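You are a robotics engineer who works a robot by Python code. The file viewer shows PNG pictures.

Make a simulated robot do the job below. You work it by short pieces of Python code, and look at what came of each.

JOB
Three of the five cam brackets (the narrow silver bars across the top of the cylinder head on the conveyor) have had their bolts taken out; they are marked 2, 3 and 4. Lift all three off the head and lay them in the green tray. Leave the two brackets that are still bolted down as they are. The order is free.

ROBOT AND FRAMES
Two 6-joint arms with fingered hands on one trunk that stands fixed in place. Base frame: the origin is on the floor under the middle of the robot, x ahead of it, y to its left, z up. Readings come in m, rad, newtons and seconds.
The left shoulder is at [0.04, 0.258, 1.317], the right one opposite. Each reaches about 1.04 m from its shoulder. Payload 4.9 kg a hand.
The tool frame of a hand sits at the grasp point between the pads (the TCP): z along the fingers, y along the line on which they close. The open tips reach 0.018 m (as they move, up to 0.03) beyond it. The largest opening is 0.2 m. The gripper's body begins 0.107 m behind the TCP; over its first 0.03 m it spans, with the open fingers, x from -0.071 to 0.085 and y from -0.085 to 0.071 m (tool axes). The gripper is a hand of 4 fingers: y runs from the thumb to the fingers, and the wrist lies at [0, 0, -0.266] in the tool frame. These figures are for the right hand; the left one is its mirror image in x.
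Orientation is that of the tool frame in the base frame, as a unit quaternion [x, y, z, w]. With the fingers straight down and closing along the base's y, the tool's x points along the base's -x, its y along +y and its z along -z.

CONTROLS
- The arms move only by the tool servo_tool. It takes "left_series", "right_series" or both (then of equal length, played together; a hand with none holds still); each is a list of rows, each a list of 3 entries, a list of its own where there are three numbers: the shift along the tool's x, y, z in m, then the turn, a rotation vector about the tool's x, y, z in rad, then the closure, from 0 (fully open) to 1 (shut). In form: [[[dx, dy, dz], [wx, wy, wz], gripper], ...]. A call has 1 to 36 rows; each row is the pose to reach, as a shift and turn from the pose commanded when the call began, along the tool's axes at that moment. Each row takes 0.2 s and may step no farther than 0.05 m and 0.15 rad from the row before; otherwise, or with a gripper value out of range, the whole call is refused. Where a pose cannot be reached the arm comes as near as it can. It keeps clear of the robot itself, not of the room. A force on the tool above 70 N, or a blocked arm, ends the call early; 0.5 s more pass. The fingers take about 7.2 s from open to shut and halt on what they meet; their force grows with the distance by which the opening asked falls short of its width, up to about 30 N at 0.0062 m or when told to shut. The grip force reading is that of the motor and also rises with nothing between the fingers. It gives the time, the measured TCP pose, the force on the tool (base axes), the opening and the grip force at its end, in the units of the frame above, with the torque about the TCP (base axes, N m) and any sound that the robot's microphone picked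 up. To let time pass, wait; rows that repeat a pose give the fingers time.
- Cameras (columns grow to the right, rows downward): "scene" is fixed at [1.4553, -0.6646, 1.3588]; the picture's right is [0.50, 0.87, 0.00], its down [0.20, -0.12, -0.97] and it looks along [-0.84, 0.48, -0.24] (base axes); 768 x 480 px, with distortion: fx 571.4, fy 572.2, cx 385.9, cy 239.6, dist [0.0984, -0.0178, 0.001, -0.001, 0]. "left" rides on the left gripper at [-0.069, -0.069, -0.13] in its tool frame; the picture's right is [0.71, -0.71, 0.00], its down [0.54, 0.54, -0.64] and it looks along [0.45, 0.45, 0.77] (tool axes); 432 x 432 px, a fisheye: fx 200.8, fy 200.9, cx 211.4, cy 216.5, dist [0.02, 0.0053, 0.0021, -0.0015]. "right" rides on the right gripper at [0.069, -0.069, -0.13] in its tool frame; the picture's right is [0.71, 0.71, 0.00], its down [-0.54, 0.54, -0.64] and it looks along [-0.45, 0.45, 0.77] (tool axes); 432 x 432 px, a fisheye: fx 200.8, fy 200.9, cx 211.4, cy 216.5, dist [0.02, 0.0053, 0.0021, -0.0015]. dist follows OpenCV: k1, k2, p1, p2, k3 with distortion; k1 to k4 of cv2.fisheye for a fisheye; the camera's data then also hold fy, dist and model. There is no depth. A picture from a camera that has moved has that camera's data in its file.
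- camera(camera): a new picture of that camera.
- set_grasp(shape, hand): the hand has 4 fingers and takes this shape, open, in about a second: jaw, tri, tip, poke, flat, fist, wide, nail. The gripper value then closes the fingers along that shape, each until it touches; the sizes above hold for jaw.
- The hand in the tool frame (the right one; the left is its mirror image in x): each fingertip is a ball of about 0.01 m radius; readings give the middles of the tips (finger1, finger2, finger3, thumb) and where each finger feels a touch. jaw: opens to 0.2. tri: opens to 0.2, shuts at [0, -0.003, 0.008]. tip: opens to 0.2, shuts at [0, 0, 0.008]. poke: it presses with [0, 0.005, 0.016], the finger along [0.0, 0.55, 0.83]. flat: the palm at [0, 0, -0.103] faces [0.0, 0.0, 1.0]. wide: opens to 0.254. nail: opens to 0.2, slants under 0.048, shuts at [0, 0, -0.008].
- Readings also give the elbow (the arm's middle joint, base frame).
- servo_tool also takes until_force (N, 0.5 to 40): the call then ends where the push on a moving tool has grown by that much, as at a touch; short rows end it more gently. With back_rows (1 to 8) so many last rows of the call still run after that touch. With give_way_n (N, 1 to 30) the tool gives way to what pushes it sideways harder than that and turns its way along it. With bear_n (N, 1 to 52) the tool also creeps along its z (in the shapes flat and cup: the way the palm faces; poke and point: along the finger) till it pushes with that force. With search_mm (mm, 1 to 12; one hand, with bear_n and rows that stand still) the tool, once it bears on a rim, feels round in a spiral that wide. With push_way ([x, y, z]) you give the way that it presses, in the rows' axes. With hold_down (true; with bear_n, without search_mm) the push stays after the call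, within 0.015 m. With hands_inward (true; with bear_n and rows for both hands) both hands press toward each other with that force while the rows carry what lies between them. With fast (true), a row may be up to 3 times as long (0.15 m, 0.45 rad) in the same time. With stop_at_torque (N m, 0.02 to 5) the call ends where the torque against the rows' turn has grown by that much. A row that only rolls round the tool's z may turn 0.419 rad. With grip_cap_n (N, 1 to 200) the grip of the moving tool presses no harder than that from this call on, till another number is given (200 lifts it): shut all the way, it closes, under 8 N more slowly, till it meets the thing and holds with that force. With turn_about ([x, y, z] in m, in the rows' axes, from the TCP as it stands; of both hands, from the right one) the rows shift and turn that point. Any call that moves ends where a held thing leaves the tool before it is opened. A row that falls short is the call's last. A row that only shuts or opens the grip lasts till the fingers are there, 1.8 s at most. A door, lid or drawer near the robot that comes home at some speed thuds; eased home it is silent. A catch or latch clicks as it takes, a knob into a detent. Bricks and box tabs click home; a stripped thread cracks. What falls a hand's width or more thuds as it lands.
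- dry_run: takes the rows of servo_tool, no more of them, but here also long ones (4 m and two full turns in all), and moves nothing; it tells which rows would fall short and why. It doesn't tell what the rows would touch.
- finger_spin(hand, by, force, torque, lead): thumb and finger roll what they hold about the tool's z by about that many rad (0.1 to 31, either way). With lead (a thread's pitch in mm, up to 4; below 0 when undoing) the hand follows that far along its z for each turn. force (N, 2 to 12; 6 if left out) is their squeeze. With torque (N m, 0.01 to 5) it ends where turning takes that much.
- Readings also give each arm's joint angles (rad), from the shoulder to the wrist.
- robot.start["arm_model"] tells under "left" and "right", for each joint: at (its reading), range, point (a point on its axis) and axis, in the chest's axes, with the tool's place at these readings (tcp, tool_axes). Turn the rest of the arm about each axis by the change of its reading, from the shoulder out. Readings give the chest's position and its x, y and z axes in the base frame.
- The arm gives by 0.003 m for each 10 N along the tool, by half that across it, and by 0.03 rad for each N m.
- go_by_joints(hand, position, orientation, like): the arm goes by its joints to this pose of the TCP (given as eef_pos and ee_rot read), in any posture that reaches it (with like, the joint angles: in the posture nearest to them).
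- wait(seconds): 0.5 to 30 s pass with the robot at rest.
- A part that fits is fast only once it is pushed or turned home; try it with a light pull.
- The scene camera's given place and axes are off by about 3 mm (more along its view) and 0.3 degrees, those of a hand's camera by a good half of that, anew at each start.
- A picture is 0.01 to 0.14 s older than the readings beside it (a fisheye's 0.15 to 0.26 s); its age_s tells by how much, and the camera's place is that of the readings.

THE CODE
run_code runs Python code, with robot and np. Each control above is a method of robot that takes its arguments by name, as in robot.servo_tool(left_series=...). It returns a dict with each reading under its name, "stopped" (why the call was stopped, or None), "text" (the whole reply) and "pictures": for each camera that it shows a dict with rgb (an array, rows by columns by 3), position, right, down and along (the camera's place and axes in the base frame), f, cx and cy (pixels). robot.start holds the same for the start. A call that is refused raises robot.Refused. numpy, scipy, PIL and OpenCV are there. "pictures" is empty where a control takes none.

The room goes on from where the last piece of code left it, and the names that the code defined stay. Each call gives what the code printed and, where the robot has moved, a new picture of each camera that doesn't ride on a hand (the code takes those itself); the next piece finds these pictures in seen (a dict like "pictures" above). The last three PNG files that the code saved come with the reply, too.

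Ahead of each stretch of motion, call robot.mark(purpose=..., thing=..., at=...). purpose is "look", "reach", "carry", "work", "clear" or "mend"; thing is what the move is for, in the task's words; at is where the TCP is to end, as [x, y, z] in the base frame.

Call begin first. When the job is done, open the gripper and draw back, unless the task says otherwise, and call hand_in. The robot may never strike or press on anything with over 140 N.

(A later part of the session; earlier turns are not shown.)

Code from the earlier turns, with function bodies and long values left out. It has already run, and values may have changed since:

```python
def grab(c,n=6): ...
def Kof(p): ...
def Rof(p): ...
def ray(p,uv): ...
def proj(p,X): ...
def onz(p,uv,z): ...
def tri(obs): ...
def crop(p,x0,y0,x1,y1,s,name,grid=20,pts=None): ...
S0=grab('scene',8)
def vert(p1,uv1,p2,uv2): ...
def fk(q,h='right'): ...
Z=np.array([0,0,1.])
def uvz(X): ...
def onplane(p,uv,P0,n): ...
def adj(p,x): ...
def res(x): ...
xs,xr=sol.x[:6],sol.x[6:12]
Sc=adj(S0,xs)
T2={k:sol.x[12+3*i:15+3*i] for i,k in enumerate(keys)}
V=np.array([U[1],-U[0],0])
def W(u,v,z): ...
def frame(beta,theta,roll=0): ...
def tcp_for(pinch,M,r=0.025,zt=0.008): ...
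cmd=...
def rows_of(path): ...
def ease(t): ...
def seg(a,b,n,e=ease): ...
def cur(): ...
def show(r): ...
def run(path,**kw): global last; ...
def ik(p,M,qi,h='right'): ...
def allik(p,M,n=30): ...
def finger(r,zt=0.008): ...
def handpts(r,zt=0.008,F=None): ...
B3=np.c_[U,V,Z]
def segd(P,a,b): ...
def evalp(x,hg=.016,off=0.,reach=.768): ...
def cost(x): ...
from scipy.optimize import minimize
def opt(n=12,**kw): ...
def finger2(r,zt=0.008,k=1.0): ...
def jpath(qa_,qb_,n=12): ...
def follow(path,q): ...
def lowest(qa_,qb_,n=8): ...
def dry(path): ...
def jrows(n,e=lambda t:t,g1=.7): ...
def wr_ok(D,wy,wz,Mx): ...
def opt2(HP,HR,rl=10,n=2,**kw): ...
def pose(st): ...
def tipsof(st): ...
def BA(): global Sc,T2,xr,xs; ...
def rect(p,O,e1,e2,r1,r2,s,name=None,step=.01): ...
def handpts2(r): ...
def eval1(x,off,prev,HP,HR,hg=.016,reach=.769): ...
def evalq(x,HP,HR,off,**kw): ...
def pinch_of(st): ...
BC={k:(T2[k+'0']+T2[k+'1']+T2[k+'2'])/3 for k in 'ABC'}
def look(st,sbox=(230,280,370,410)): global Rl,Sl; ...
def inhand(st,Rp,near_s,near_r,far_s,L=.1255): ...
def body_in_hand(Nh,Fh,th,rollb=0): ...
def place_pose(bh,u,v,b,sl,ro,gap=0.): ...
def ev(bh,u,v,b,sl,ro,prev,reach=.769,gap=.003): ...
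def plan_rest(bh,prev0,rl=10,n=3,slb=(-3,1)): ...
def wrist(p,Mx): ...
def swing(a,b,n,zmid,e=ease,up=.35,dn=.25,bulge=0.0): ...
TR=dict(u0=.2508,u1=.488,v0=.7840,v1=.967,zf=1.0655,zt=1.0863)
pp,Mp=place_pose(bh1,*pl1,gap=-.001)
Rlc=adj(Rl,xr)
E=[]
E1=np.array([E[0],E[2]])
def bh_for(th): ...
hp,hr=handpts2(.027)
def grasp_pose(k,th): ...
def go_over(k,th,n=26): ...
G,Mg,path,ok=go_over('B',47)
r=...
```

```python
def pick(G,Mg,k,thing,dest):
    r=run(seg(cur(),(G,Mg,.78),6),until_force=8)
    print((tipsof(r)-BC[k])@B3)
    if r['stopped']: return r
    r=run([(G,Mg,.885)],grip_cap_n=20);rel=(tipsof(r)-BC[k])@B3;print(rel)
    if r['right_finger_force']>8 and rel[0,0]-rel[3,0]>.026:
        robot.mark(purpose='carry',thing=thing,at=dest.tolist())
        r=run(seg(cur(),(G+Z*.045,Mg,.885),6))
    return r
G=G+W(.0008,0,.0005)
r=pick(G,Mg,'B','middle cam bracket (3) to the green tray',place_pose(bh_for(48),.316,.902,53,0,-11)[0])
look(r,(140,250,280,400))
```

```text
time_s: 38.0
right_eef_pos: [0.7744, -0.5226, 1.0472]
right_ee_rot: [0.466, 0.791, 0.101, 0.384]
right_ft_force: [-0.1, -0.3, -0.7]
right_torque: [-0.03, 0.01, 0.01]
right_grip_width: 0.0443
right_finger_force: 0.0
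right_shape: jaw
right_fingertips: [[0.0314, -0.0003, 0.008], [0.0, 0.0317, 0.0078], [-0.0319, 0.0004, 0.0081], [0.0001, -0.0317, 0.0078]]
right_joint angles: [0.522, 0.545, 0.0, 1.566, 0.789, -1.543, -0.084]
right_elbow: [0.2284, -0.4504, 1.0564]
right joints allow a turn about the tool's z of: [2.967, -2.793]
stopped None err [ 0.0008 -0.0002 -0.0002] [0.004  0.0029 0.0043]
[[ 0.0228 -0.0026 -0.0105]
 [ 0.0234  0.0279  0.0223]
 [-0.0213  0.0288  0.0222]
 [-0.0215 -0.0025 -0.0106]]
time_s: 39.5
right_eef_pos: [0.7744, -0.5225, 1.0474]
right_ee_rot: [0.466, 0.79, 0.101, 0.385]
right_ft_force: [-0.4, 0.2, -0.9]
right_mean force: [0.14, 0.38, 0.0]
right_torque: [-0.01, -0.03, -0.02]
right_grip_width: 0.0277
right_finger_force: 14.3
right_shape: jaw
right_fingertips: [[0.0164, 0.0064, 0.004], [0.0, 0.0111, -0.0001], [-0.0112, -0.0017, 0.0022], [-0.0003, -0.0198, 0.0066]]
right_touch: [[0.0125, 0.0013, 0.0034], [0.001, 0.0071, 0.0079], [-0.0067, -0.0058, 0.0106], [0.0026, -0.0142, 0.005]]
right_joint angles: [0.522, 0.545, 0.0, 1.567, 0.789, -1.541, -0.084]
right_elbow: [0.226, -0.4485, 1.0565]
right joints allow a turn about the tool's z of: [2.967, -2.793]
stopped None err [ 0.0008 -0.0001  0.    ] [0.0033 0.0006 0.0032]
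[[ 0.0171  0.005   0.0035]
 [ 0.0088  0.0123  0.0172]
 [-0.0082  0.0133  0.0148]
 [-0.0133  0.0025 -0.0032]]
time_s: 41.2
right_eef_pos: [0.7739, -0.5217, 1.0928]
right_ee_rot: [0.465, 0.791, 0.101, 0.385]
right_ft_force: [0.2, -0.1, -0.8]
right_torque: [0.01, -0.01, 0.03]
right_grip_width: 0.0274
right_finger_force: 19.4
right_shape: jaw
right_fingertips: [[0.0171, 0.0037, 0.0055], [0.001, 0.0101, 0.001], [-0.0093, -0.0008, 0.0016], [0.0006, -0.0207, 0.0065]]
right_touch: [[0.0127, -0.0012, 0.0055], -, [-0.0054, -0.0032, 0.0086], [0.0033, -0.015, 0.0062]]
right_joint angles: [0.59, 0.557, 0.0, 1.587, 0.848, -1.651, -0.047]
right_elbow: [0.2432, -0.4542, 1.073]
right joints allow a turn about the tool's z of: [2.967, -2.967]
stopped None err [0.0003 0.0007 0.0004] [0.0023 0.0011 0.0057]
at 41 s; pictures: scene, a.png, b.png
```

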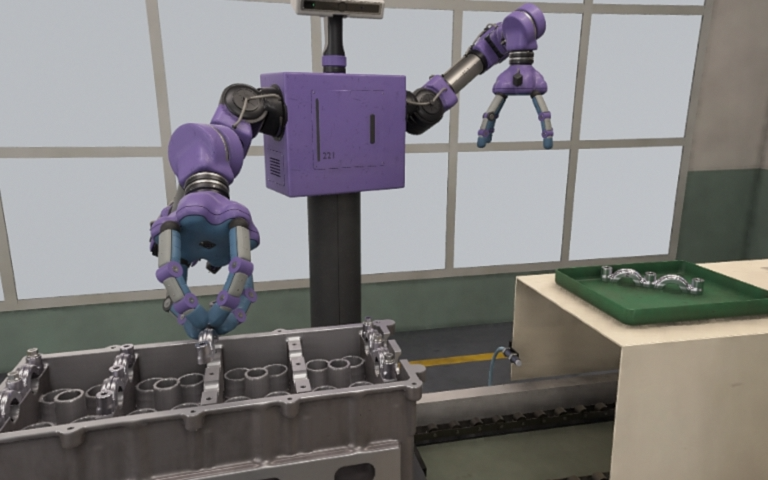

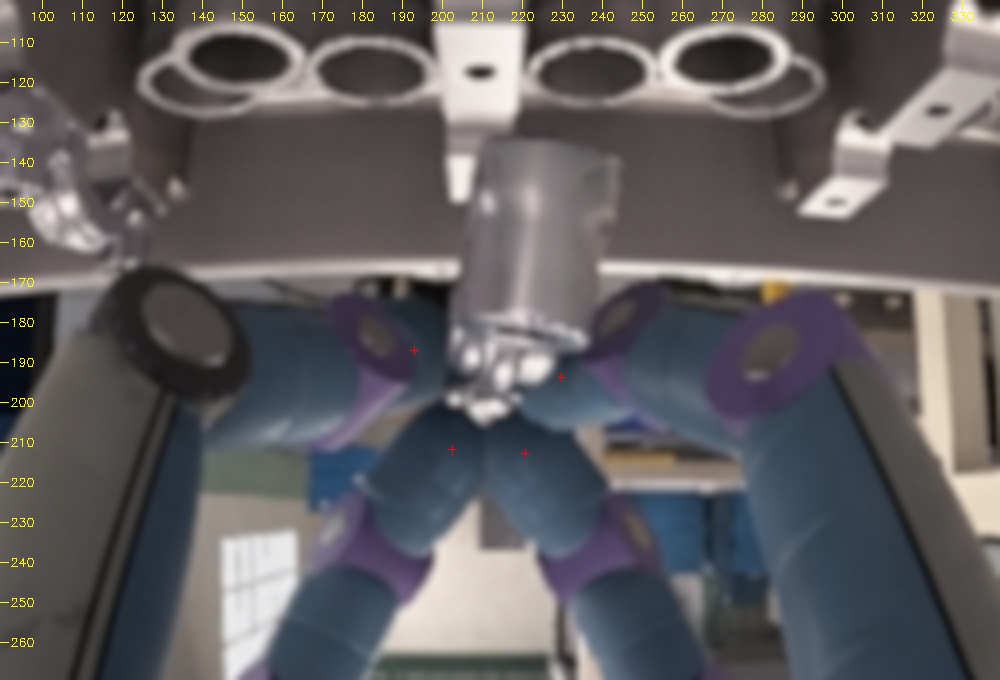

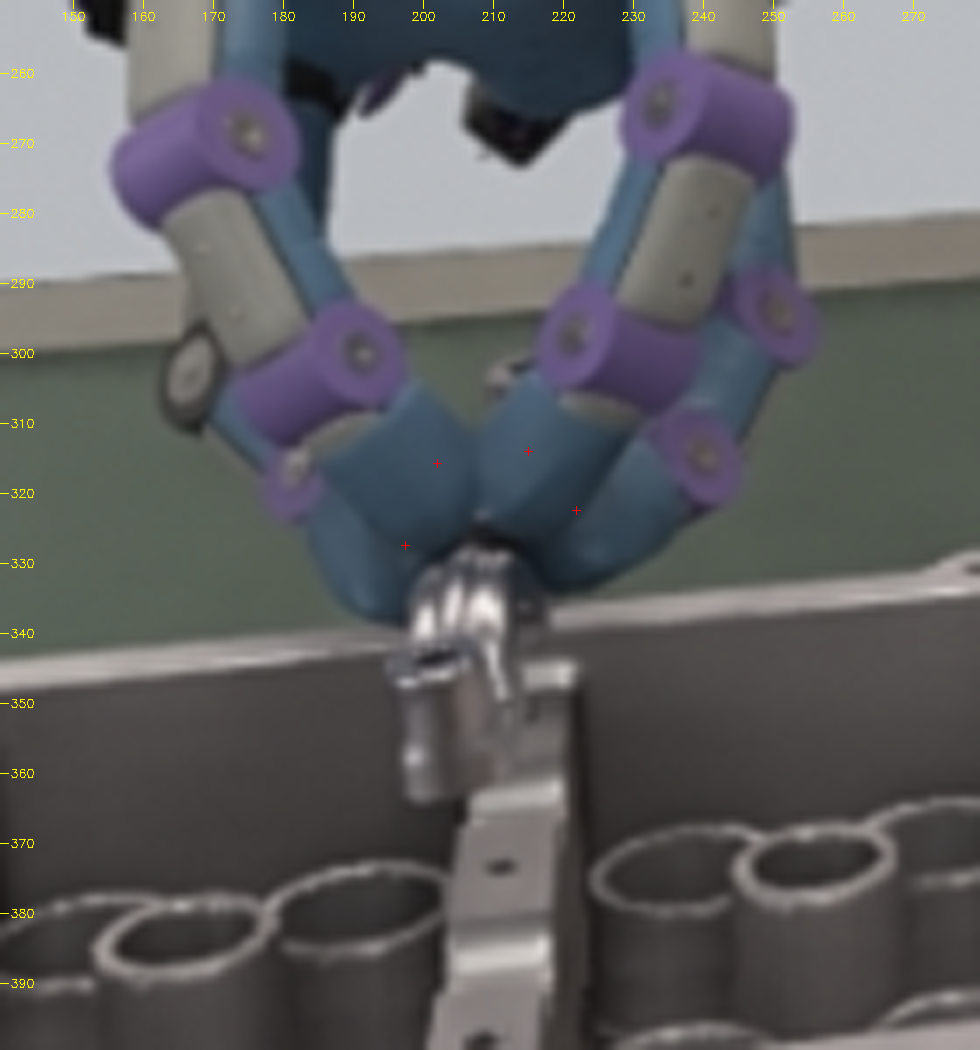

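```python
Nh,Fh=inhand(r,Rl,(215,302.5),(219.3,181.8),(201.3,343.8))
bh2=body_in_hand(Nh,Fh,47,rollb=-8)
print('up in world',(Mg@bh2[2])@B3)
o=plan_rest(bh2,[E1],rl=7,n=4,slb=(-4,1));o2=plan_rest(bh2,[E1],rl=10,n=4,slb=(-4,1))
```

```text
res [array([-0.3,  0. ]), array([ 0.8, -0. ])] near [-0.2787  0.8243  1.0867] far [-0.2872  0.9494  1.0833] heading -3.857123444470551 slope -1.5475638782067376
tips rel. centre top [[ 0.0154  0.0002 -0.0028]
 [ 0.0085  0.0078  0.0118]
 [-0.0064  0.0081  0.0111]
 [-0.0136 -0.0027 -0.0077]]
up in world [-0.1402  0.0147  0.99  ]
7 0.0001 [0.311, 0.91, 48.375, 1.0, -7.0, 0.317, 0.851, 43.259, 36.874, 0.78]
7 -0.0005 [0.312, 0.903, 50.245, -0.349, -6.984, 0.317, 0.842, 49.3, 36.277, 2.541]
7 -0.0007 [0.318, 0.902, 50.58, 0.684, -7.0, 0.313, 0.842, 44.683, 34.565, 0.713]
7 -0.0007 [0.315, 0.899, 55.557, -0.066, -6.997, 0.314, 0.842, 44.839, 34.608, 0.752]
10 -0.0001 [0.315, 0.903, 53.102, -0.52, -10.0, 0.315, 0.848, 45.242, 35.988, -0.407]
10 -0.0001 [0.315, 0.904, 53.073, -0.478, -10.0, 0.317, 0.851, 42.573, 36.74, 1.321]
10 -0.0002 [0.314, 0.904, 52.795, -0.465, -10.0, 0.317, 0.847, 48.296, 36.854, 1.151]
10 -0.0007 [0.319, 0.902, 50.585, 0.533, -7.699, 0.313, 0.842, 44.683, 34.565, 0.713]
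at 41 s; pictures: none, as the robot has not moved
```

```python
pl2=(.314,.905,50,-.5,-7.5);print([np.round(a,4) for a in ev(bh2,*pl2,[E1])])
pp,Mp=place_pose(bh2,*pl2,gap=0.)
path=swing(cur(),(pp+Z*.04,Mp,.885),23,pp[2]+.055)
print([np.round(uvz(p),3).tolist() for p,_,_ in path[::2]])
t=dry(path+[(pp,Mp,.885),(pp-Z*.003,Mp,.885)]);print(t)
if t.startswith('every'):
    robot.mark(purpose='carry',thing='middle cam bracket (3) to the green tray',at=pp.tolist())
    r=run(path);look(r,(530,190,740,340))
    cs=[W(TR['u0'],TR['v0'],TR['zt']),W(TR['u1'],TR['v0'],TR['zt']),W(TR['u1'],TR['v1'],TR['zt']),W(TR['u0'],TR['v1'],TR['zt'])]
    rim=np.concatenate([np.linspace(cs[i],cs[(i+1)%4],14) for i in range(4)])
    crop(Rl,0,0,432,260,3,'a.png',grid=20,pts=proj(adj(Rl,xr),np.r_[rim,[W(*e,1.087) for e in E]]))
```

```text
[array([0.0017, 0.116 , 0.0711, 0.008 , 0.0007, 0.0251, 0.003 , 0.0318, 0.076 ]), array([-0.002 ,  0.0237]), array([[0.264 , 0.8666],
       [0.3605, 0.9475]])]
[[-0.28, 0.891, 1.095], [-0.259, 0.901, 1.11], [-0.219, 0.917, 1.131], [-0.163, 0.933, 1.147], [-0.094, 0.948, 1.15], [-0.017, 0.956, 1.15], [0.063, 0.956, 1.15], [0.141, 0.949, 1.15], [0.211, 0.936, 1.15], [0.267, 0.921, 1.146], [0.304, 0.909, 1.139], [0.318, 0.904, 1.135]]
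every row is in reach
time_s: 46.2
right_eef_pos: [0.9569, 0.0491, 1.1345]
right_ee_rot: [-0.001, 0.911, 0.167, 0.378]
right_ft_force: [-0.4, 0.9, 0.2]
right_torque: [-0.01, -0.02, -0.01]
right_grip_width: 0.0273
right_finger_force: 20.3
right_shape: jaw
right_fingertips: [[0.0184, 0.0028, 0.0057], [0.0014, 0.0102, 0.0012], [-0.009, -0.0002, 0.0018], [0.0006, -0.0207, 0.0065]]
right_touch: [[0.0142, -0.0023, 0.0061], -, [-0.0042, -0.0008, 0.0073], [0.0042, -0.0149, 0.0063]]
right_joint angles: [1.346, -0.305, 0.0, 0.4, 0.346, -1.065, -1.033]
right_elbow: [0.3944, -0.1434, 1.2702]
right joints allow a turn about the tool's z of: [4.014, -1.92]
stopped None err [-0.0004 -0.0008 -0.0003] [-0.0033 -0.0045 -0.0006]
at 46 s; pictures: scene, b.png, a.png
```

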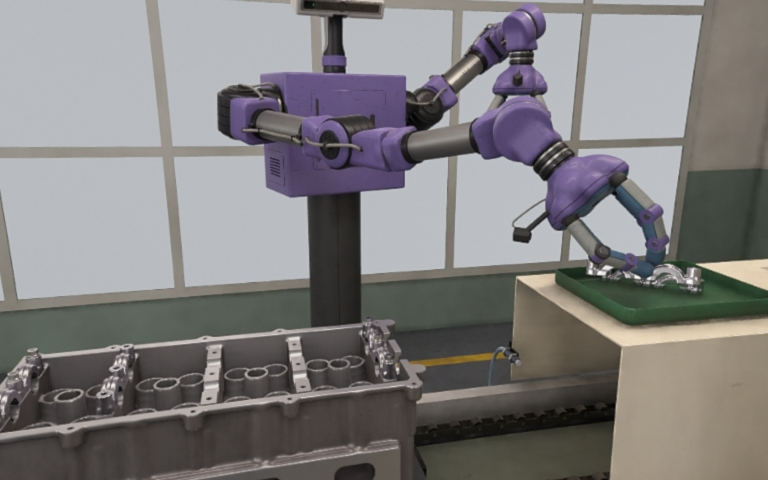

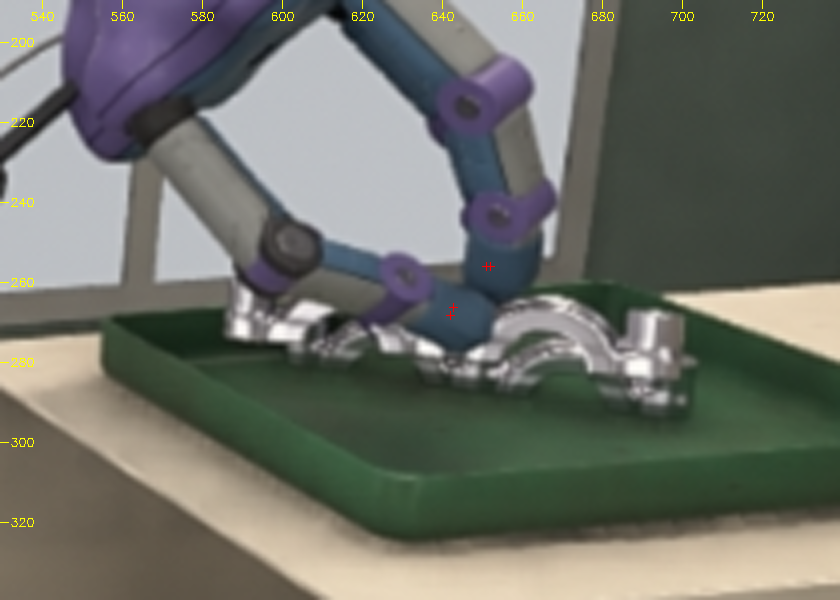

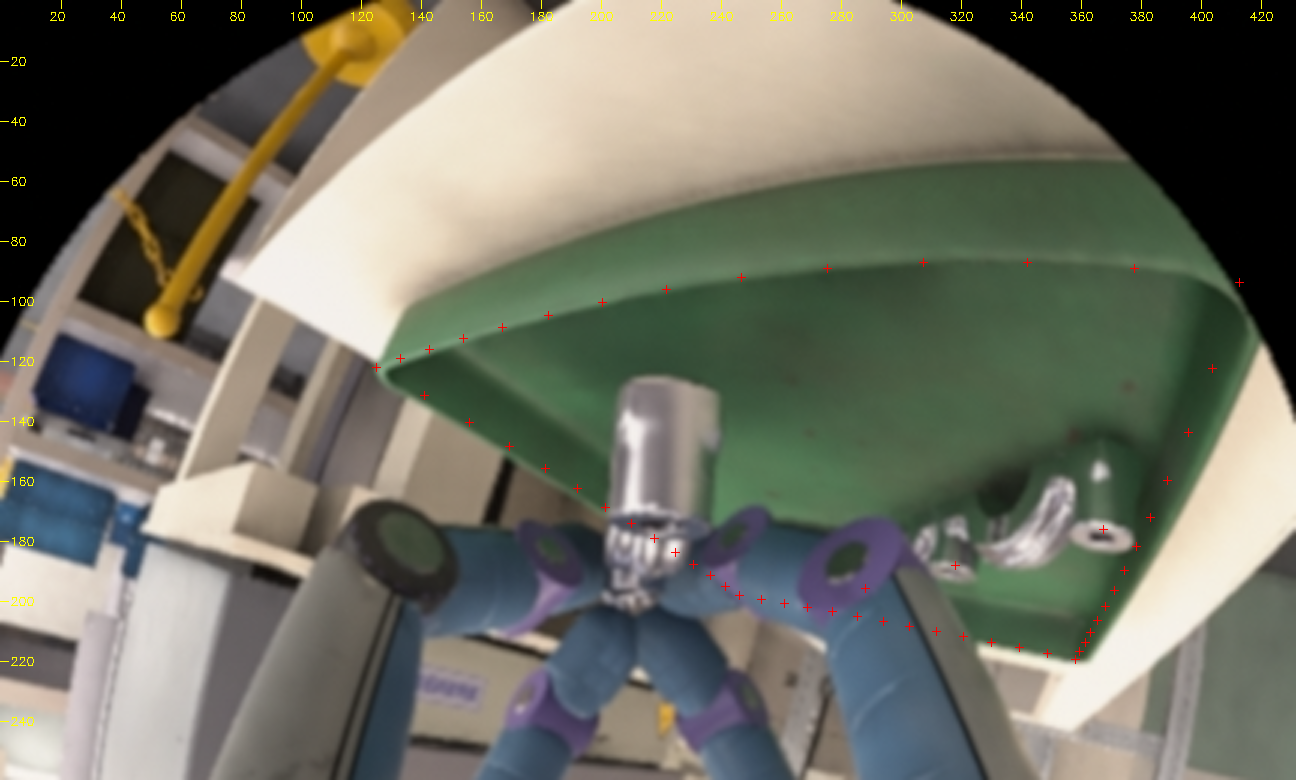

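```python
def inhand2(st,Rp,near_r,far_s,c_prev,L=.1255):
    p,Mx=pose(st);c=adj(Rp,xr);d=ray(c,near_r);C=p+Mx@c_prev;o=c['position']-C;b=o@d
    N=c['position']+(-b-np.sqrt(b*b-(o@o-L*L/4)))*d;Fa=2*C-N
    print('near',uvz(N),'far',uvz(Fa),'far in scene',proj(Sc,Fa),far_s,'slope',np.degrees(np.arcsin((Fa-N)[2]/L)))
    return (N-p)@Mx,(Fa-p)@Mx
Nh2,Fh2=inhand2(r,Rl,(219,173.8),(693.3,267.3),bh2[0])
bh2b=body_in_hand(Nh2,Fh2,47,rollb=-5)
for pl in [(.314,.905,50,2.5,-10),(.314,.903,50,1.5,-9),(.314,.901,50,1,-9),(.3145,.902,50,1.5,-8)]:
    print(pl,[np.round(a,4) for a in ev(bh2b,*pl,[E1])[:2]])
```

```text
near [0.2637 0.8662 1.1241] far [0.3625 0.9435 1.1303] far in scene [[696.7237 267.0052]] (693.3, 267.3) slope 2.8438007833039873
(0.314, 0.905, 50, 2.5, -10) [array([0.0012, 0.1165, 0.0717, 0.0073, 0.0036, 0.0256, 0.005 , 0.0295, 0.0769]), array([-0.0024,  0.0188])]
(0.314, 0.903, 50, 1.5, -9) [array([0.0014, 0.1163, 0.0695, 0.0095, 0.0033, 0.0247, 0.0039, 0.0282, 0.0751]), array([-0.0046,  0.0218])]
(0.314, 0.901, 50, 1, -9) [array([0.0014, 0.1163, 0.0675, 0.0115, 0.003 , 0.0232, 0.0037, 0.027 , 0.0736]), array([-0.0045,  0.0202])]
(0.3145, 0.902, 50, 1.5, -8) [array([0.0021, 0.1156, 0.0682, 0.0108, 0.0036, 0.0245, 0.0035, 0.0273, 0.0736]), array([-0.005 ,  0.0242])]
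at 46 s; pictures: none, as the robot has not moved
```

```python
def lower(pp,Mp):
    path=seg(cur(),(pp,Mp,.885),10,e=lambda t:1-(1-t)**1.5)
    t=dry(path);print(t);assert t.startswith('every')
    return run(path,until_force=2.5)
def release(thing,up=.05):
    p,Mx=cmd['p'].copy(),cmd['M']
    robot.mark(purpose='clear',thing=thing,at=(p+Z*up).tolist())
    path=[(p+Z*.0005,Mx,.86),(p+Z*.001,Mx,.835),(p+Z*.002,Mx,.82),(p+Z*.003,Mx,.82)]
    return run(path+seg(path[-1],(p+Z*up,Mx,.82),6))
pp=pp+W(.001,-.001,.0005)
r=lower(pp,Mp);look(r,(530,210,740,340))
```

```text
every row is in reach
time_s: 48.1
right_eef_pos: [0.9574, 0.051, 1.1097]
right_ee_rot: [-0.001, 0.911, 0.167, 0.377]
right_ft_force: [-0.2, -0.3, -1.4]
right_torque: [-0.01, 0.02, -0.01]
right_grip_width: 0.0266
right_finger_force: 19.9
right_shape: jaw
right_fingertips: [[0.0174, 0.0018, 0.0059], [0.0049, 0.0086, 0.0002], [-0.0054, -0.0022, -0.0023], [0.0001, -0.0196, 0.0075]]
right_touch: [[0.0137, -0.0027, 0.0058], -, -, [0.0041, -0.0159, 0.0078]]
right_joint angles: [1.326, -0.305, 0.0, 0.374, 0.328, -1.014, -1.054]
right_elbow: [0.3933, -0.1468, 1.2619]
right joints allow a turn about the tool's z of: [4.014, -1.92]
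stopped in row 7 (right hand): the force on the tool changed by as much as was asked; the commanded pose now lies on the row's line, as far along as the tool got
stopped stopped in row 7 (right hand): the force on the tool changed by as much as was asked; the commanded pose now lies on the row's line, as far along as the tool got err [ 0.0007 -0.0001  0.0144] [-0.0033 -0.0027 -0.0003]
at 48 s; pictures: scene, a.png, b.png
```

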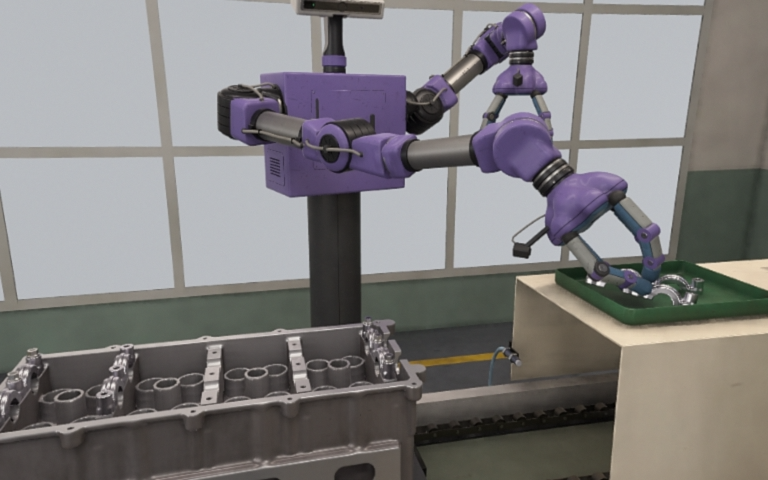

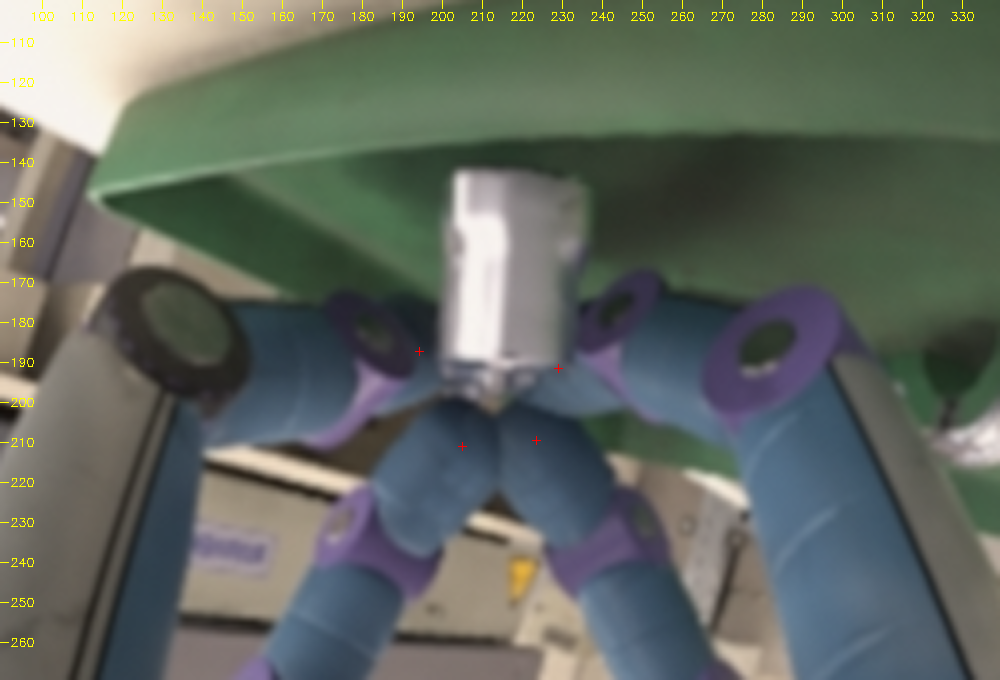

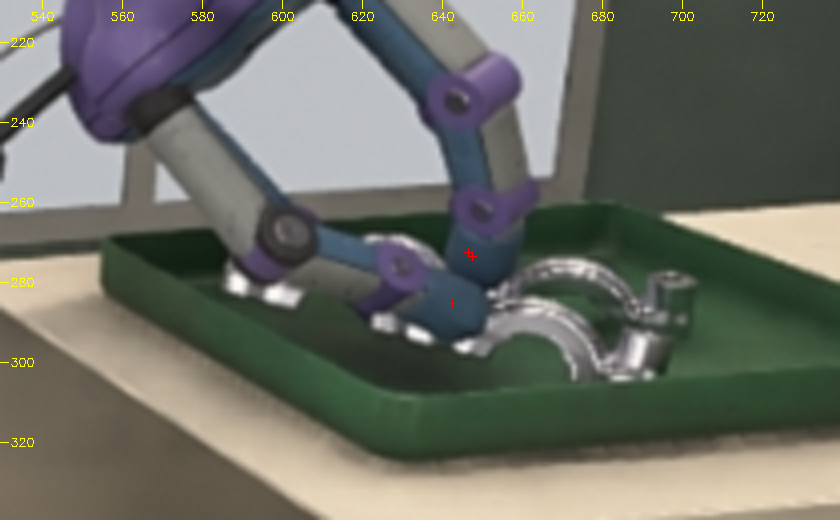

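```python
Nh3,Fh3=inhand2(r,Rl,(216.5,190),(692,292),bh2[0]);c=adj(Rl,xr)
for uv in [(180,137.5),(220,134.8),(280,133.3)]:print(uvz(onz(c,uv,TR['zt'])))
p_,M_=pose(r);print('pts min',[(np.round(uvz(a),4).tolist(),b) for a,b in zip(handpts2(.0185)[0]@M_.T+p_,hr) if a[2]-b<1.092])
crop(Sl,560,245,640,310,14,'a.png',grid=10,pts=proj(Sc,rim))
crop(S0,530,210,740,340,4,'c.png',grid=20)
```

```text
near [0.2664 0.8654 1.1076] far [0.3637 0.9441 1.0972] far in scene [[694.6667 290.2819]] (692, 292) slope -4.741066894469915
[0.2513 0.8854 1.0863]
[0.2519 0.8609 1.0863]
[0.2517 0.834  1.0863]
pts min [([0.2918, 0.8348, 1.0985], np.float64(0.0115)), ([0.2956, 0.8421, 1.0971], np.float64(0.011300000000000001)), ([0.2993, 0.8494, 1.0958], np.float64(0.0111)), ([0.303, 0.8567, 1.0944], np.float64(0.0109)), ([0.3068, 0.864, 1.0931], np.float64(0.010700000000000001)), ([0.3105, 0.8713, 1.0918], np.float64(0.0105)), ([0.3124, 0.8759, 1.092], np.float64(0.010500000000000002)), ([0.3144, 0.8805, 1.0923], np.float64(0.0105)), ([0.3164, 0.8851, 1.0925], np.float64(0.0105)), ([0.3183, 0.8897, 1.0928], np.float64(0.0105)), ([0.3203, 0.8942, 1.093], np.float64(0.0105)), ([0.2875, 0.8368, 1.097], np.float64(0.011)), ([0.2962, 0.8329, 1.1], np.float64(0.011)), ([0.3061, 0.8732, 1.0902], np.float64(0.0095)), ([0.3148, 0.8693, 1.0933], np.float64(0.0095)), ([0.2961, 0.9137, 1.1024], np.float64(0.0105)), ([0.3009, 0.9143, 1.1013], np.float64(0.0105)), ([0.3057, 0.9148, 1.1001], np.float64(0.0105))]
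at 48 s; pictures: a.png, c.png
```

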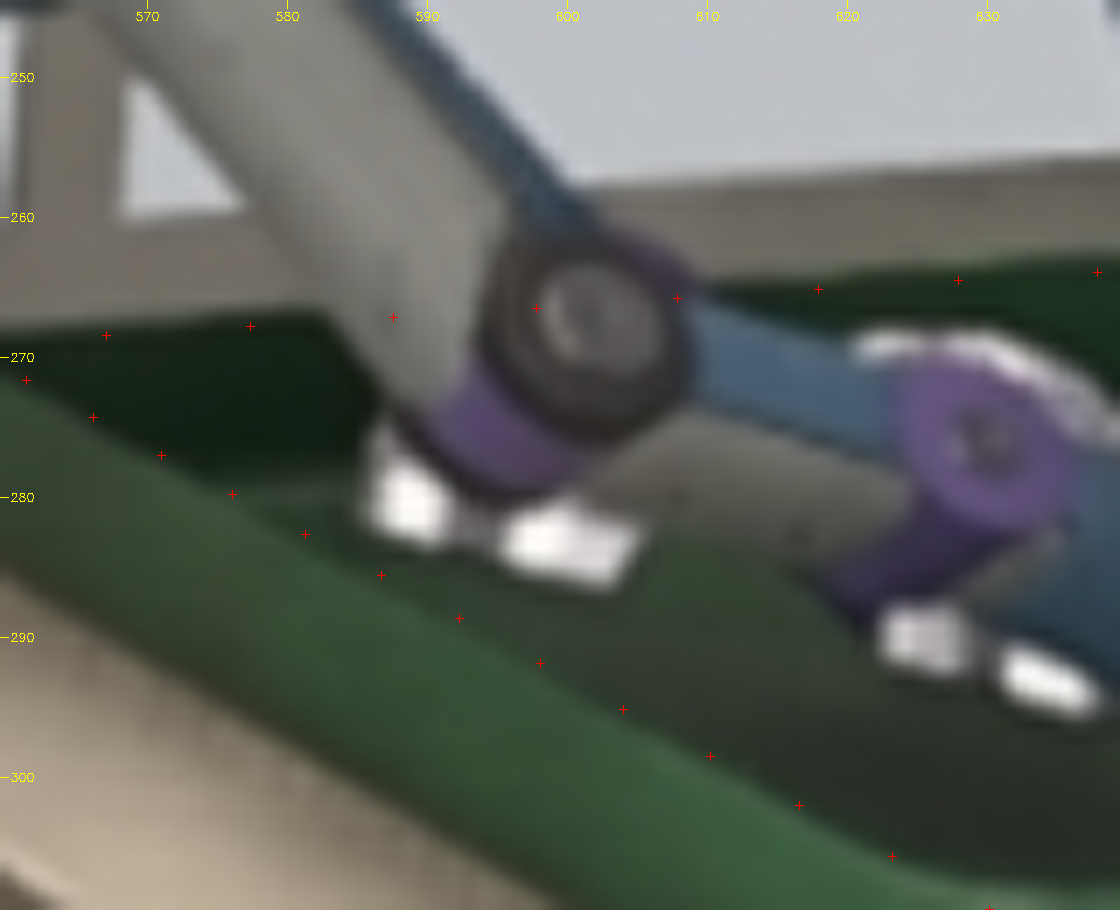

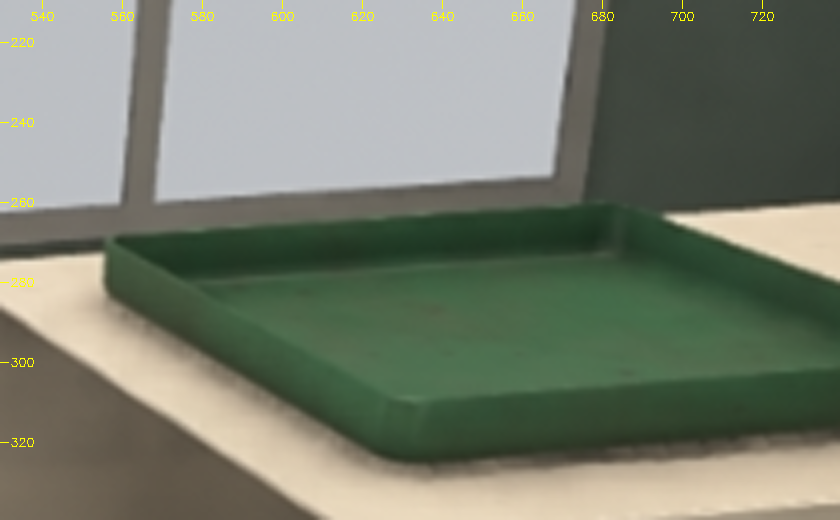

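```python
cmd['M']=Mp;cmd['p']=pp+W(-.001,.001,.0395)*(.0144/.0395)
pp=pp+W(.0055,-.0035,0)
robot.mark(purpose='carry',thing='middle cam bracket (3) to the green tray',at=pp.tolist())
a=cmd['p'];path=[(a+W(.003,-.002,0),Mp,.885),(a+W(.0058,-.0038,-.001),Mp,.885)]
path+=seg(path[-1],(pp,Mp,.885),5,e=lambda t:1-(1-t)**1.3)
t=dry(path);print(t);assert t.startswith('every')
r=run(path,until_force=3);look(r,(530,210,740,340))
```

```text
every row is in reach
time_s: 50.4
right_eef_pos: [0.9556, 0.0563, 1.0975]
right_ee_rot: [0.0, 0.91, 0.168, 0.378]
right_ft_force: [-0.3, 0.0, 1.8]
right_torque: [0.06, -0.06, -0.02]
right_grip_width: 0.0267
right_finger_force: 18.2
right_shape: jaw
right_fingertips: [[0.0186, 0.0023, 0.0055], [0.004, 0.0096, -0.0002], [-0.0054, -0.0022, -0.0023], [0.0, -0.0206, 0.0077]]
right_touch: [[0.0142, -0.0017, 0.0053], -, [-0.0004, -0.0012, 0.0037], [0.0043, -0.0145, 0.0073]]
right_joint angles: [1.309, -0.314, 0.0, 0.374, 0.311, -0.991, -1.054]
right_elbow: [0.3905, -0.1417, 1.2565]
right joints allow a turn about the tool's z of: [4.014, -1.92]
stopped in row 7 (right hand): the force on the tool changed by as much as was asked; the commanded pose now lies on the row's line, as far along as the tool got
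stopped stopped in row 7 (right hand): the force on the tool changed by as much as was asked; the commanded pose now lies on the row's line, as far along as the tool got err [ 0.0008 -0.0011  0.0022] [-0.0004 -0.0049 -0.0017]
at 50 s; pictures: scene, a.png, b.png
```

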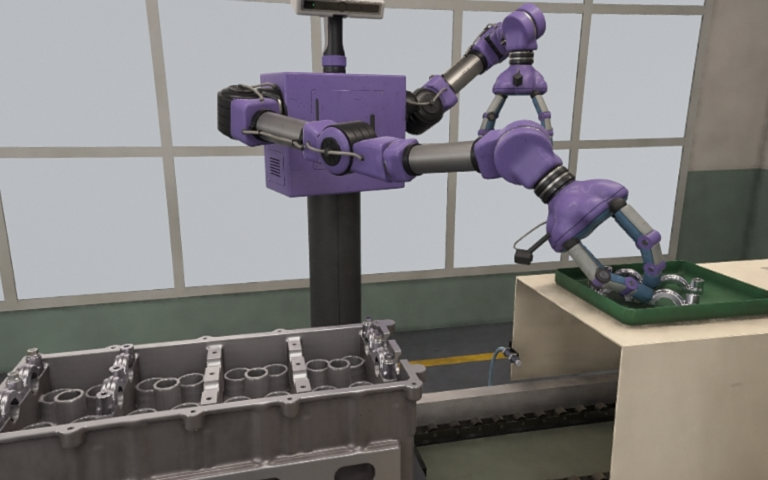

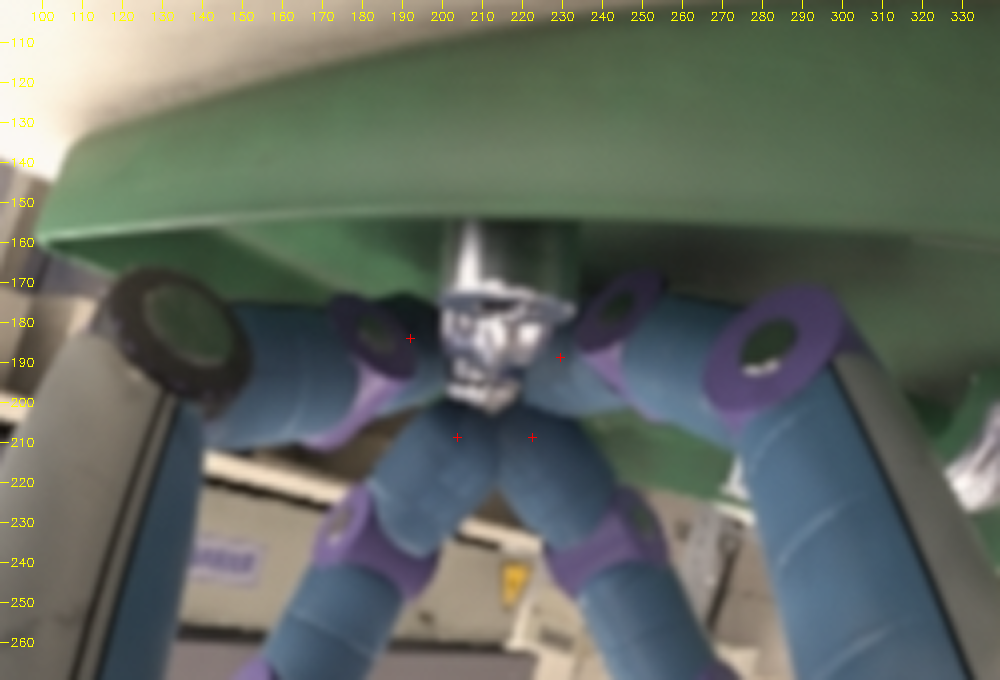

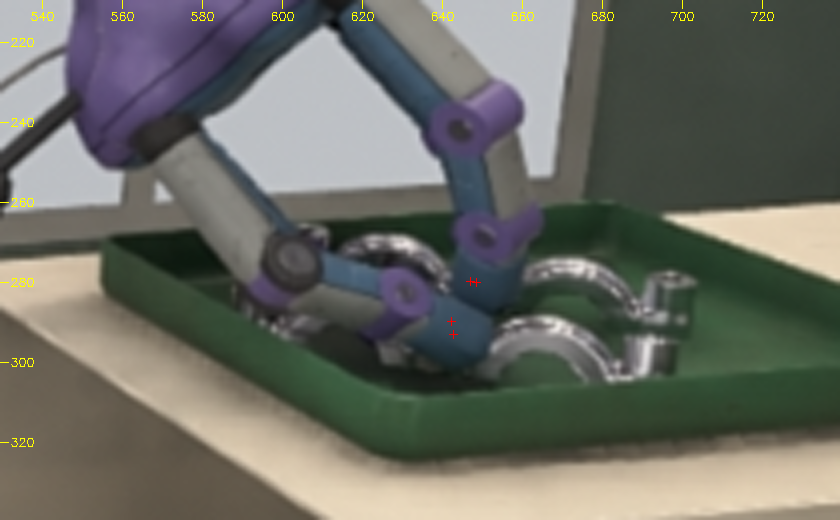

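```python
Nh3,Fh3=inhand2(r,Rl,(216.5,175.5),(692,293),bh2[0])
for z in (1.087,1.09,1.094):print(uvz(onz(Sc,(692,293),z)))
print((tipsof(r))@B3, (Rl['position']-pose(r)[0])@pose(r)[1])
crop(Sl,630,260,720,320,13,'a.png',grid=10,pts=proj(Sc,rim))
```

```text
near [0.2706 0.8624 1.09  ] far [0.3687 0.9407 1.0904] far in scene [[695.3807 293.9594]] (692, 293) slope 0.18324279901386403
[0.3746 0.9282 1.087 ]
[0.3679 0.9355 1.09  ]
[0.359  0.9453 1.094 ]
[[0.3267 0.8898 1.0818]
 [0.3314 0.8942 1.0978]
 [0.3209 0.9044 1.1021]
 [0.3093 0.9134 1.0861]] [ 0.0673 -0.0669 -0.1299]
at 50 s; pictures: a.png
```

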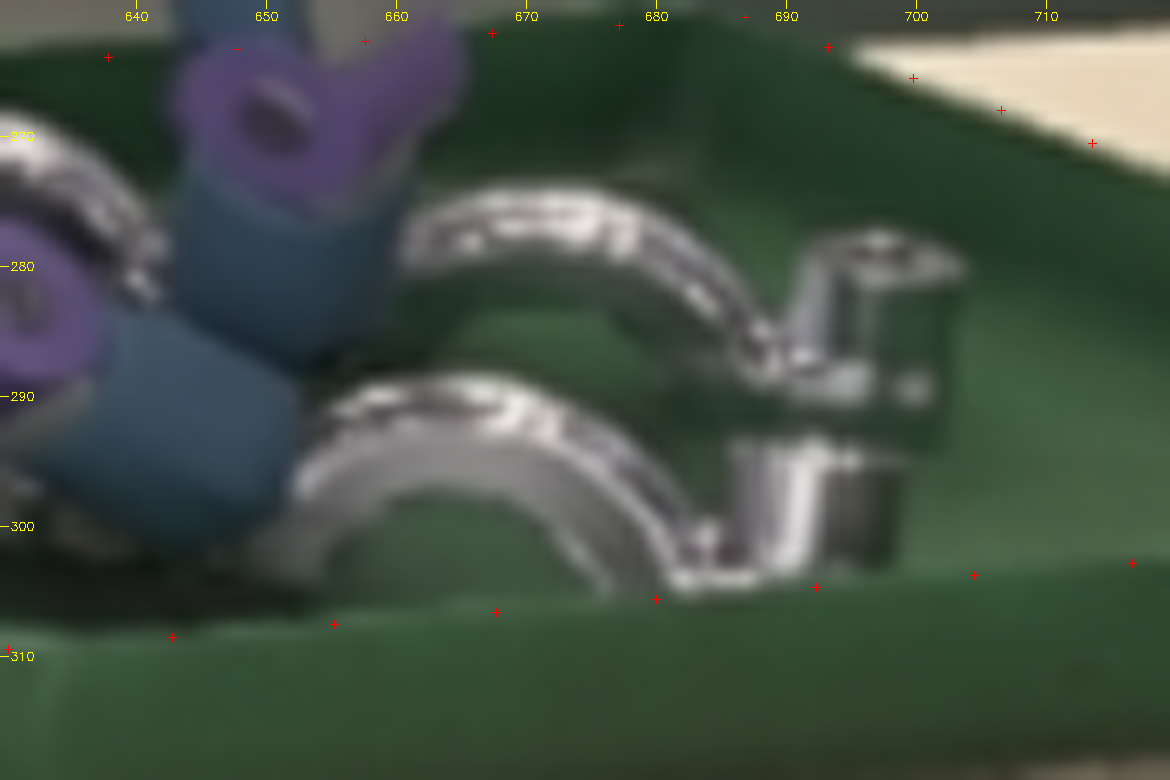

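```python
cmd['M']=Mp;cmd['p']=pp+Z*.0015
r=release('middle cam bracket (3) in the green tray');look(r,(530,190,740,340));crop(Rl,0,0,432,260,3,'a.png',grid=20)
```

```text
time_s: 53.0
right_eef_pos: [0.9545, 0.0577, 1.1497]
right_ee_rot: [-0.001, 0.911, 0.168, 0.378]
right_ft_force: [0.6, 0.8, -0.3]
right_torque: [0.01, -0.01, 0.0]
right_grip_width: 0.0357
right_finger_force: 0.1
right_shape: jaw
right_fingertips: [[0.0276, -0.0004, 0.0079], [-0.0008, 0.0265, 0.0087], [-0.0265, -0.0004, 0.0086], [-0.0008, -0.0285, 0.0072]]
right_joint angles: [1.368, -0.316, 0.0, 0.393, 0.342, -1.082, -1.011]
right_elbow: [0.3958, -0.1463, 1.277]
right joints allow a turn about the tool's z of: [4.014, -1.92]
stopped None err [-0.0003  0.0003  0.0029] [-0.0014 -0.0045  0.0001]
at 53 s; pictures: scene, b.png, a.png
```

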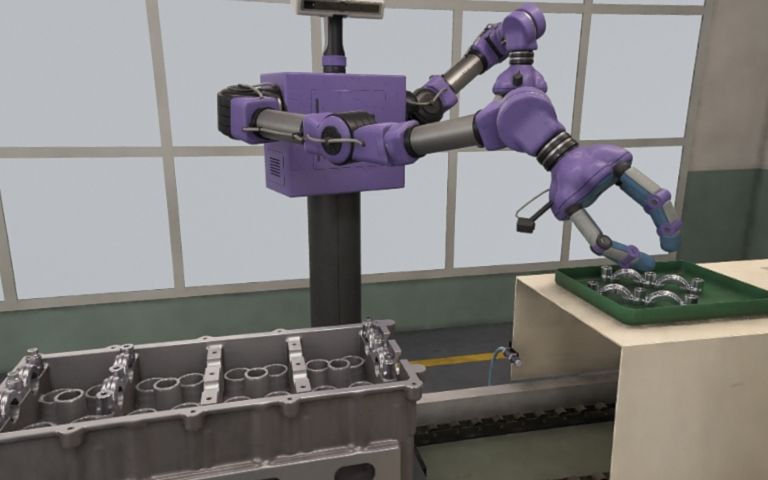

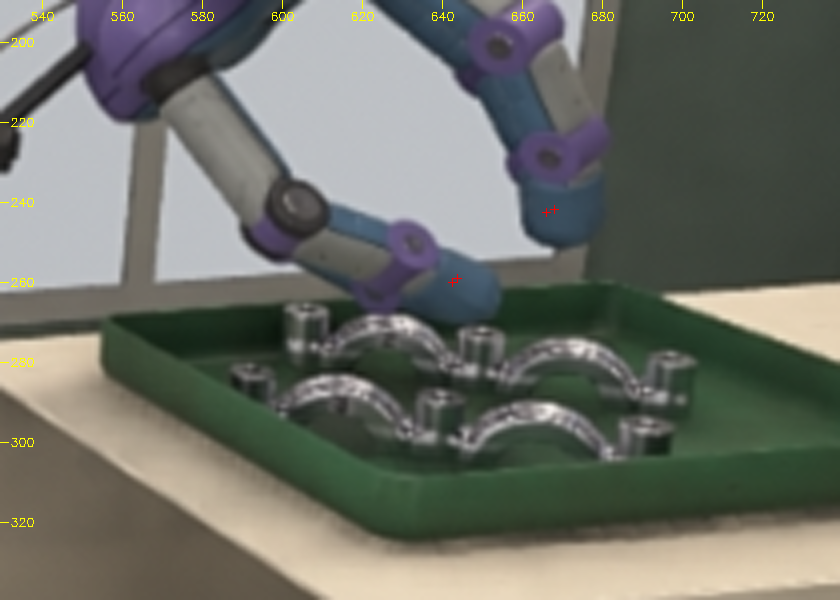

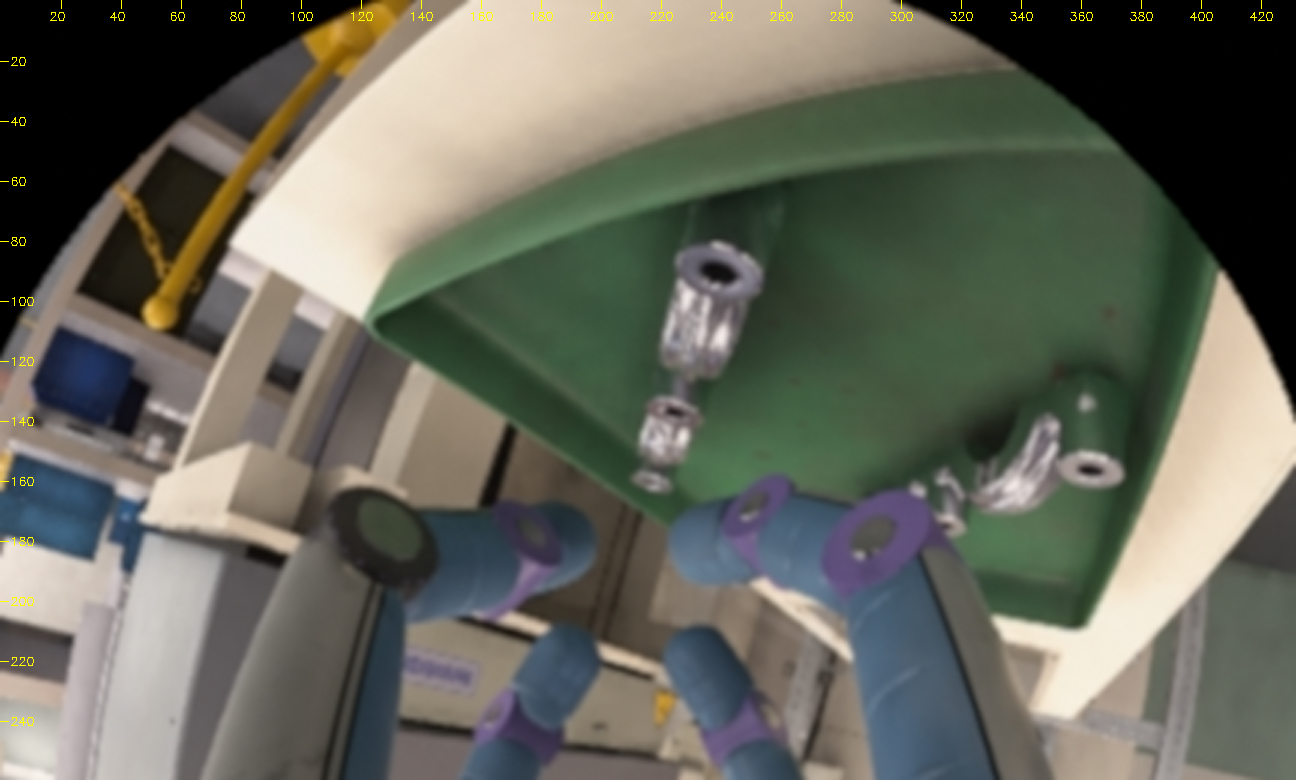

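```python
cmd['p']=cmd['p']+Z*.0025
R5c=adj(Rl,xr);E_=[]
for a,b in [((592.3,281.6),(239,90.3)),((639.5,288),(224.3,136.5)),((691,294.7),(217,160))]:
    X,e=tri([(Sc,a),(R5c,b)]);print(uvz(X),e);E_.append(uvz(X)[:2])
X,e=tri([(Sc,(606,266.6)),(R5c,(363,156)),(Rlc,(204.3,92))]);print('first near',uvz(X),e)
E2=np.array([E_[0],E_[2]])
TR=dict(u0=.2535,u1=.488,v0=.7850,v1=.965,zf=1.0685,zt=1.0868)
o=plan_rest(None,[E1,E2],rl=5,n=8)
for t in [36,39,42,45]:
    def f(x):
        c,l,_=ev(bh_for(t),x[0]*.01,x[1]*.01,x[2]*5,0,0,[E1,E2]);return np.r_[np.array(c)*100-x[3],np.array(l)*100]
    b=max((minimize(lambda x:-x[3],[u,v,9,0],constraints={'type':'ineq','fun':f},method='SLSQP') for u,v in [(31.5,84.5),(32.5,85.5),(33.5,86)]),key=lambda s:s.x[3] if f(s.x).min()>-.02 else -9)
    print(t,b.x,np.round(f(b.x*[1,1,1,0]),2))
```

```text
[0.2654 0.8607 1.0899] [array([ 0.6, -0.5]), array([ 0., -2.])]
[0.314  0.9001 1.0898] [array([ 0.4, -0.5]), array([ 0. , -1.1])]
[0.3631 0.9398 1.09  ] [array([ 0.2, -0.5]), array([ 0. , -0.6])]
first near [0.333  0.7945 1.09  ] [array([ 1. , -0.8]), array([ 0.9, -0. ]), array([-2.3, -2.6])]
5 -0.001 [0.309, 0.839, 45.831, 33.372, -0.299]
5 -0.001 [0.309, 0.839, 45.831, 33.372, -0.299]
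5 -0.001 [0.309, 0.839, 45.831, 33.372, -0.299]
5 -0.0011 [0.314, 0.839, 46.044, 34.268, 0.469]
36 [31.6531 83.9597  9.6393 -0.2148] [ 0.46 11.3   0.11  7.19  0.78 -0.21  0.1  -0.21  2.49 -0.21  2.55  0.43  0.  ]
39 [32.1195 83.9799 10.8047 -0.3058] [ 0.52 10.43  0.63  7.67  0.73 -0.31  0.13 -0.31  1.56 -0.31  2.97  0.76  1.17]
42 [32.0187 83.9993 10.3677 -0.4317] [ 0.57 10.68  0.46  7.46  0.69 -0.43 -0.15 -0.43  1.88 -0.35  3.02  2.05 -0.  ]
45 [32.3094 84.3895 10.4163 -0.6001] [ 0.84 10.37  0.87  7.09  0.64 -0.6  -0.34 -0.6   1.95 -0.6   2.88  2.51 -0.  ]
at 53 s; pictures: none, as the robot has not moved
```

```python
G,Mg,path,ok=go_over('A',34,28)
if ok:
    robot.mark(purpose='reach',thing='last loose cam bracket',at=G.tolist())
    r=run(path);print((tipsof(r)-BC['A'])@B3);look(r,(50,290,190,420))
    crop(Rl,110,70,320,250,5,'a.png',grid=10,pts=proj(adj(Rl,xr),list(T2.values())+list(tipsof(r))))
    print((Rl['position']-pose(r)[0])@pose(r)[1])
```

```text
[[0.312, 0.905, 1.155], [0.279, 0.919, 1.161], [0.228, 0.937, 1.161], [0.162, 0.956, 1.161], [0.085, 0.97, 1.161], [0.002, 0.978, 1.161], [-0.082, 0.976, 1.161], [-0.163, 0.967, 1.161], [-0.236, 0.952, 1.151], [-0.298, 0.933, 1.134], [-0.346, 0.915, 1.113], [-0.377, 0.901, 1.093], [-0.39, 0.894, 1.077], [-0.391, 0.894, 1.071]]
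every row is in reach
time_s: 58.8
right_eef_pos: [0.7468, -0.6278, 1.0699]
right_ee_rot: [0.487, 0.824, 0.071, 0.282]
right_ft_force: [0.6, -0.4, -0.4]
right_torque: [0.03, 0.01, -0.01]
right_grip_width: 0.0455
right_finger_force: 0.0
right_shape: jaw
right_fingertips: [[0.0316, -0.0001, 0.0076], [0.0002, 0.0313, 0.008], [-0.0315, -0.0004, 0.0086], [0.0004, -0.0333, 0.0073]]
right_joint angles: [0.719, 0.696, 0.0, 1.302, 1.091, -1.789, -0.154]
right_elbow: [0.2555, -0.4968, 1.1217]
right joints allow a turn about the tool's z of: [3.142, -2.793]
stopped None err [-0.0005 -0.001  -0.0012] [-0.0017  0.0041 -0.0006]
[[ 0.0212 -0.0046  0.0151]
 [ 0.0213  0.0325  0.0395]
 [-0.0235  0.033   0.0391]
 [-0.0244 -0.0058  0.0147]]
[ 0.0689 -0.0689 -0.1285]
at 59 s; pictures: scene, b.png, a.png
```

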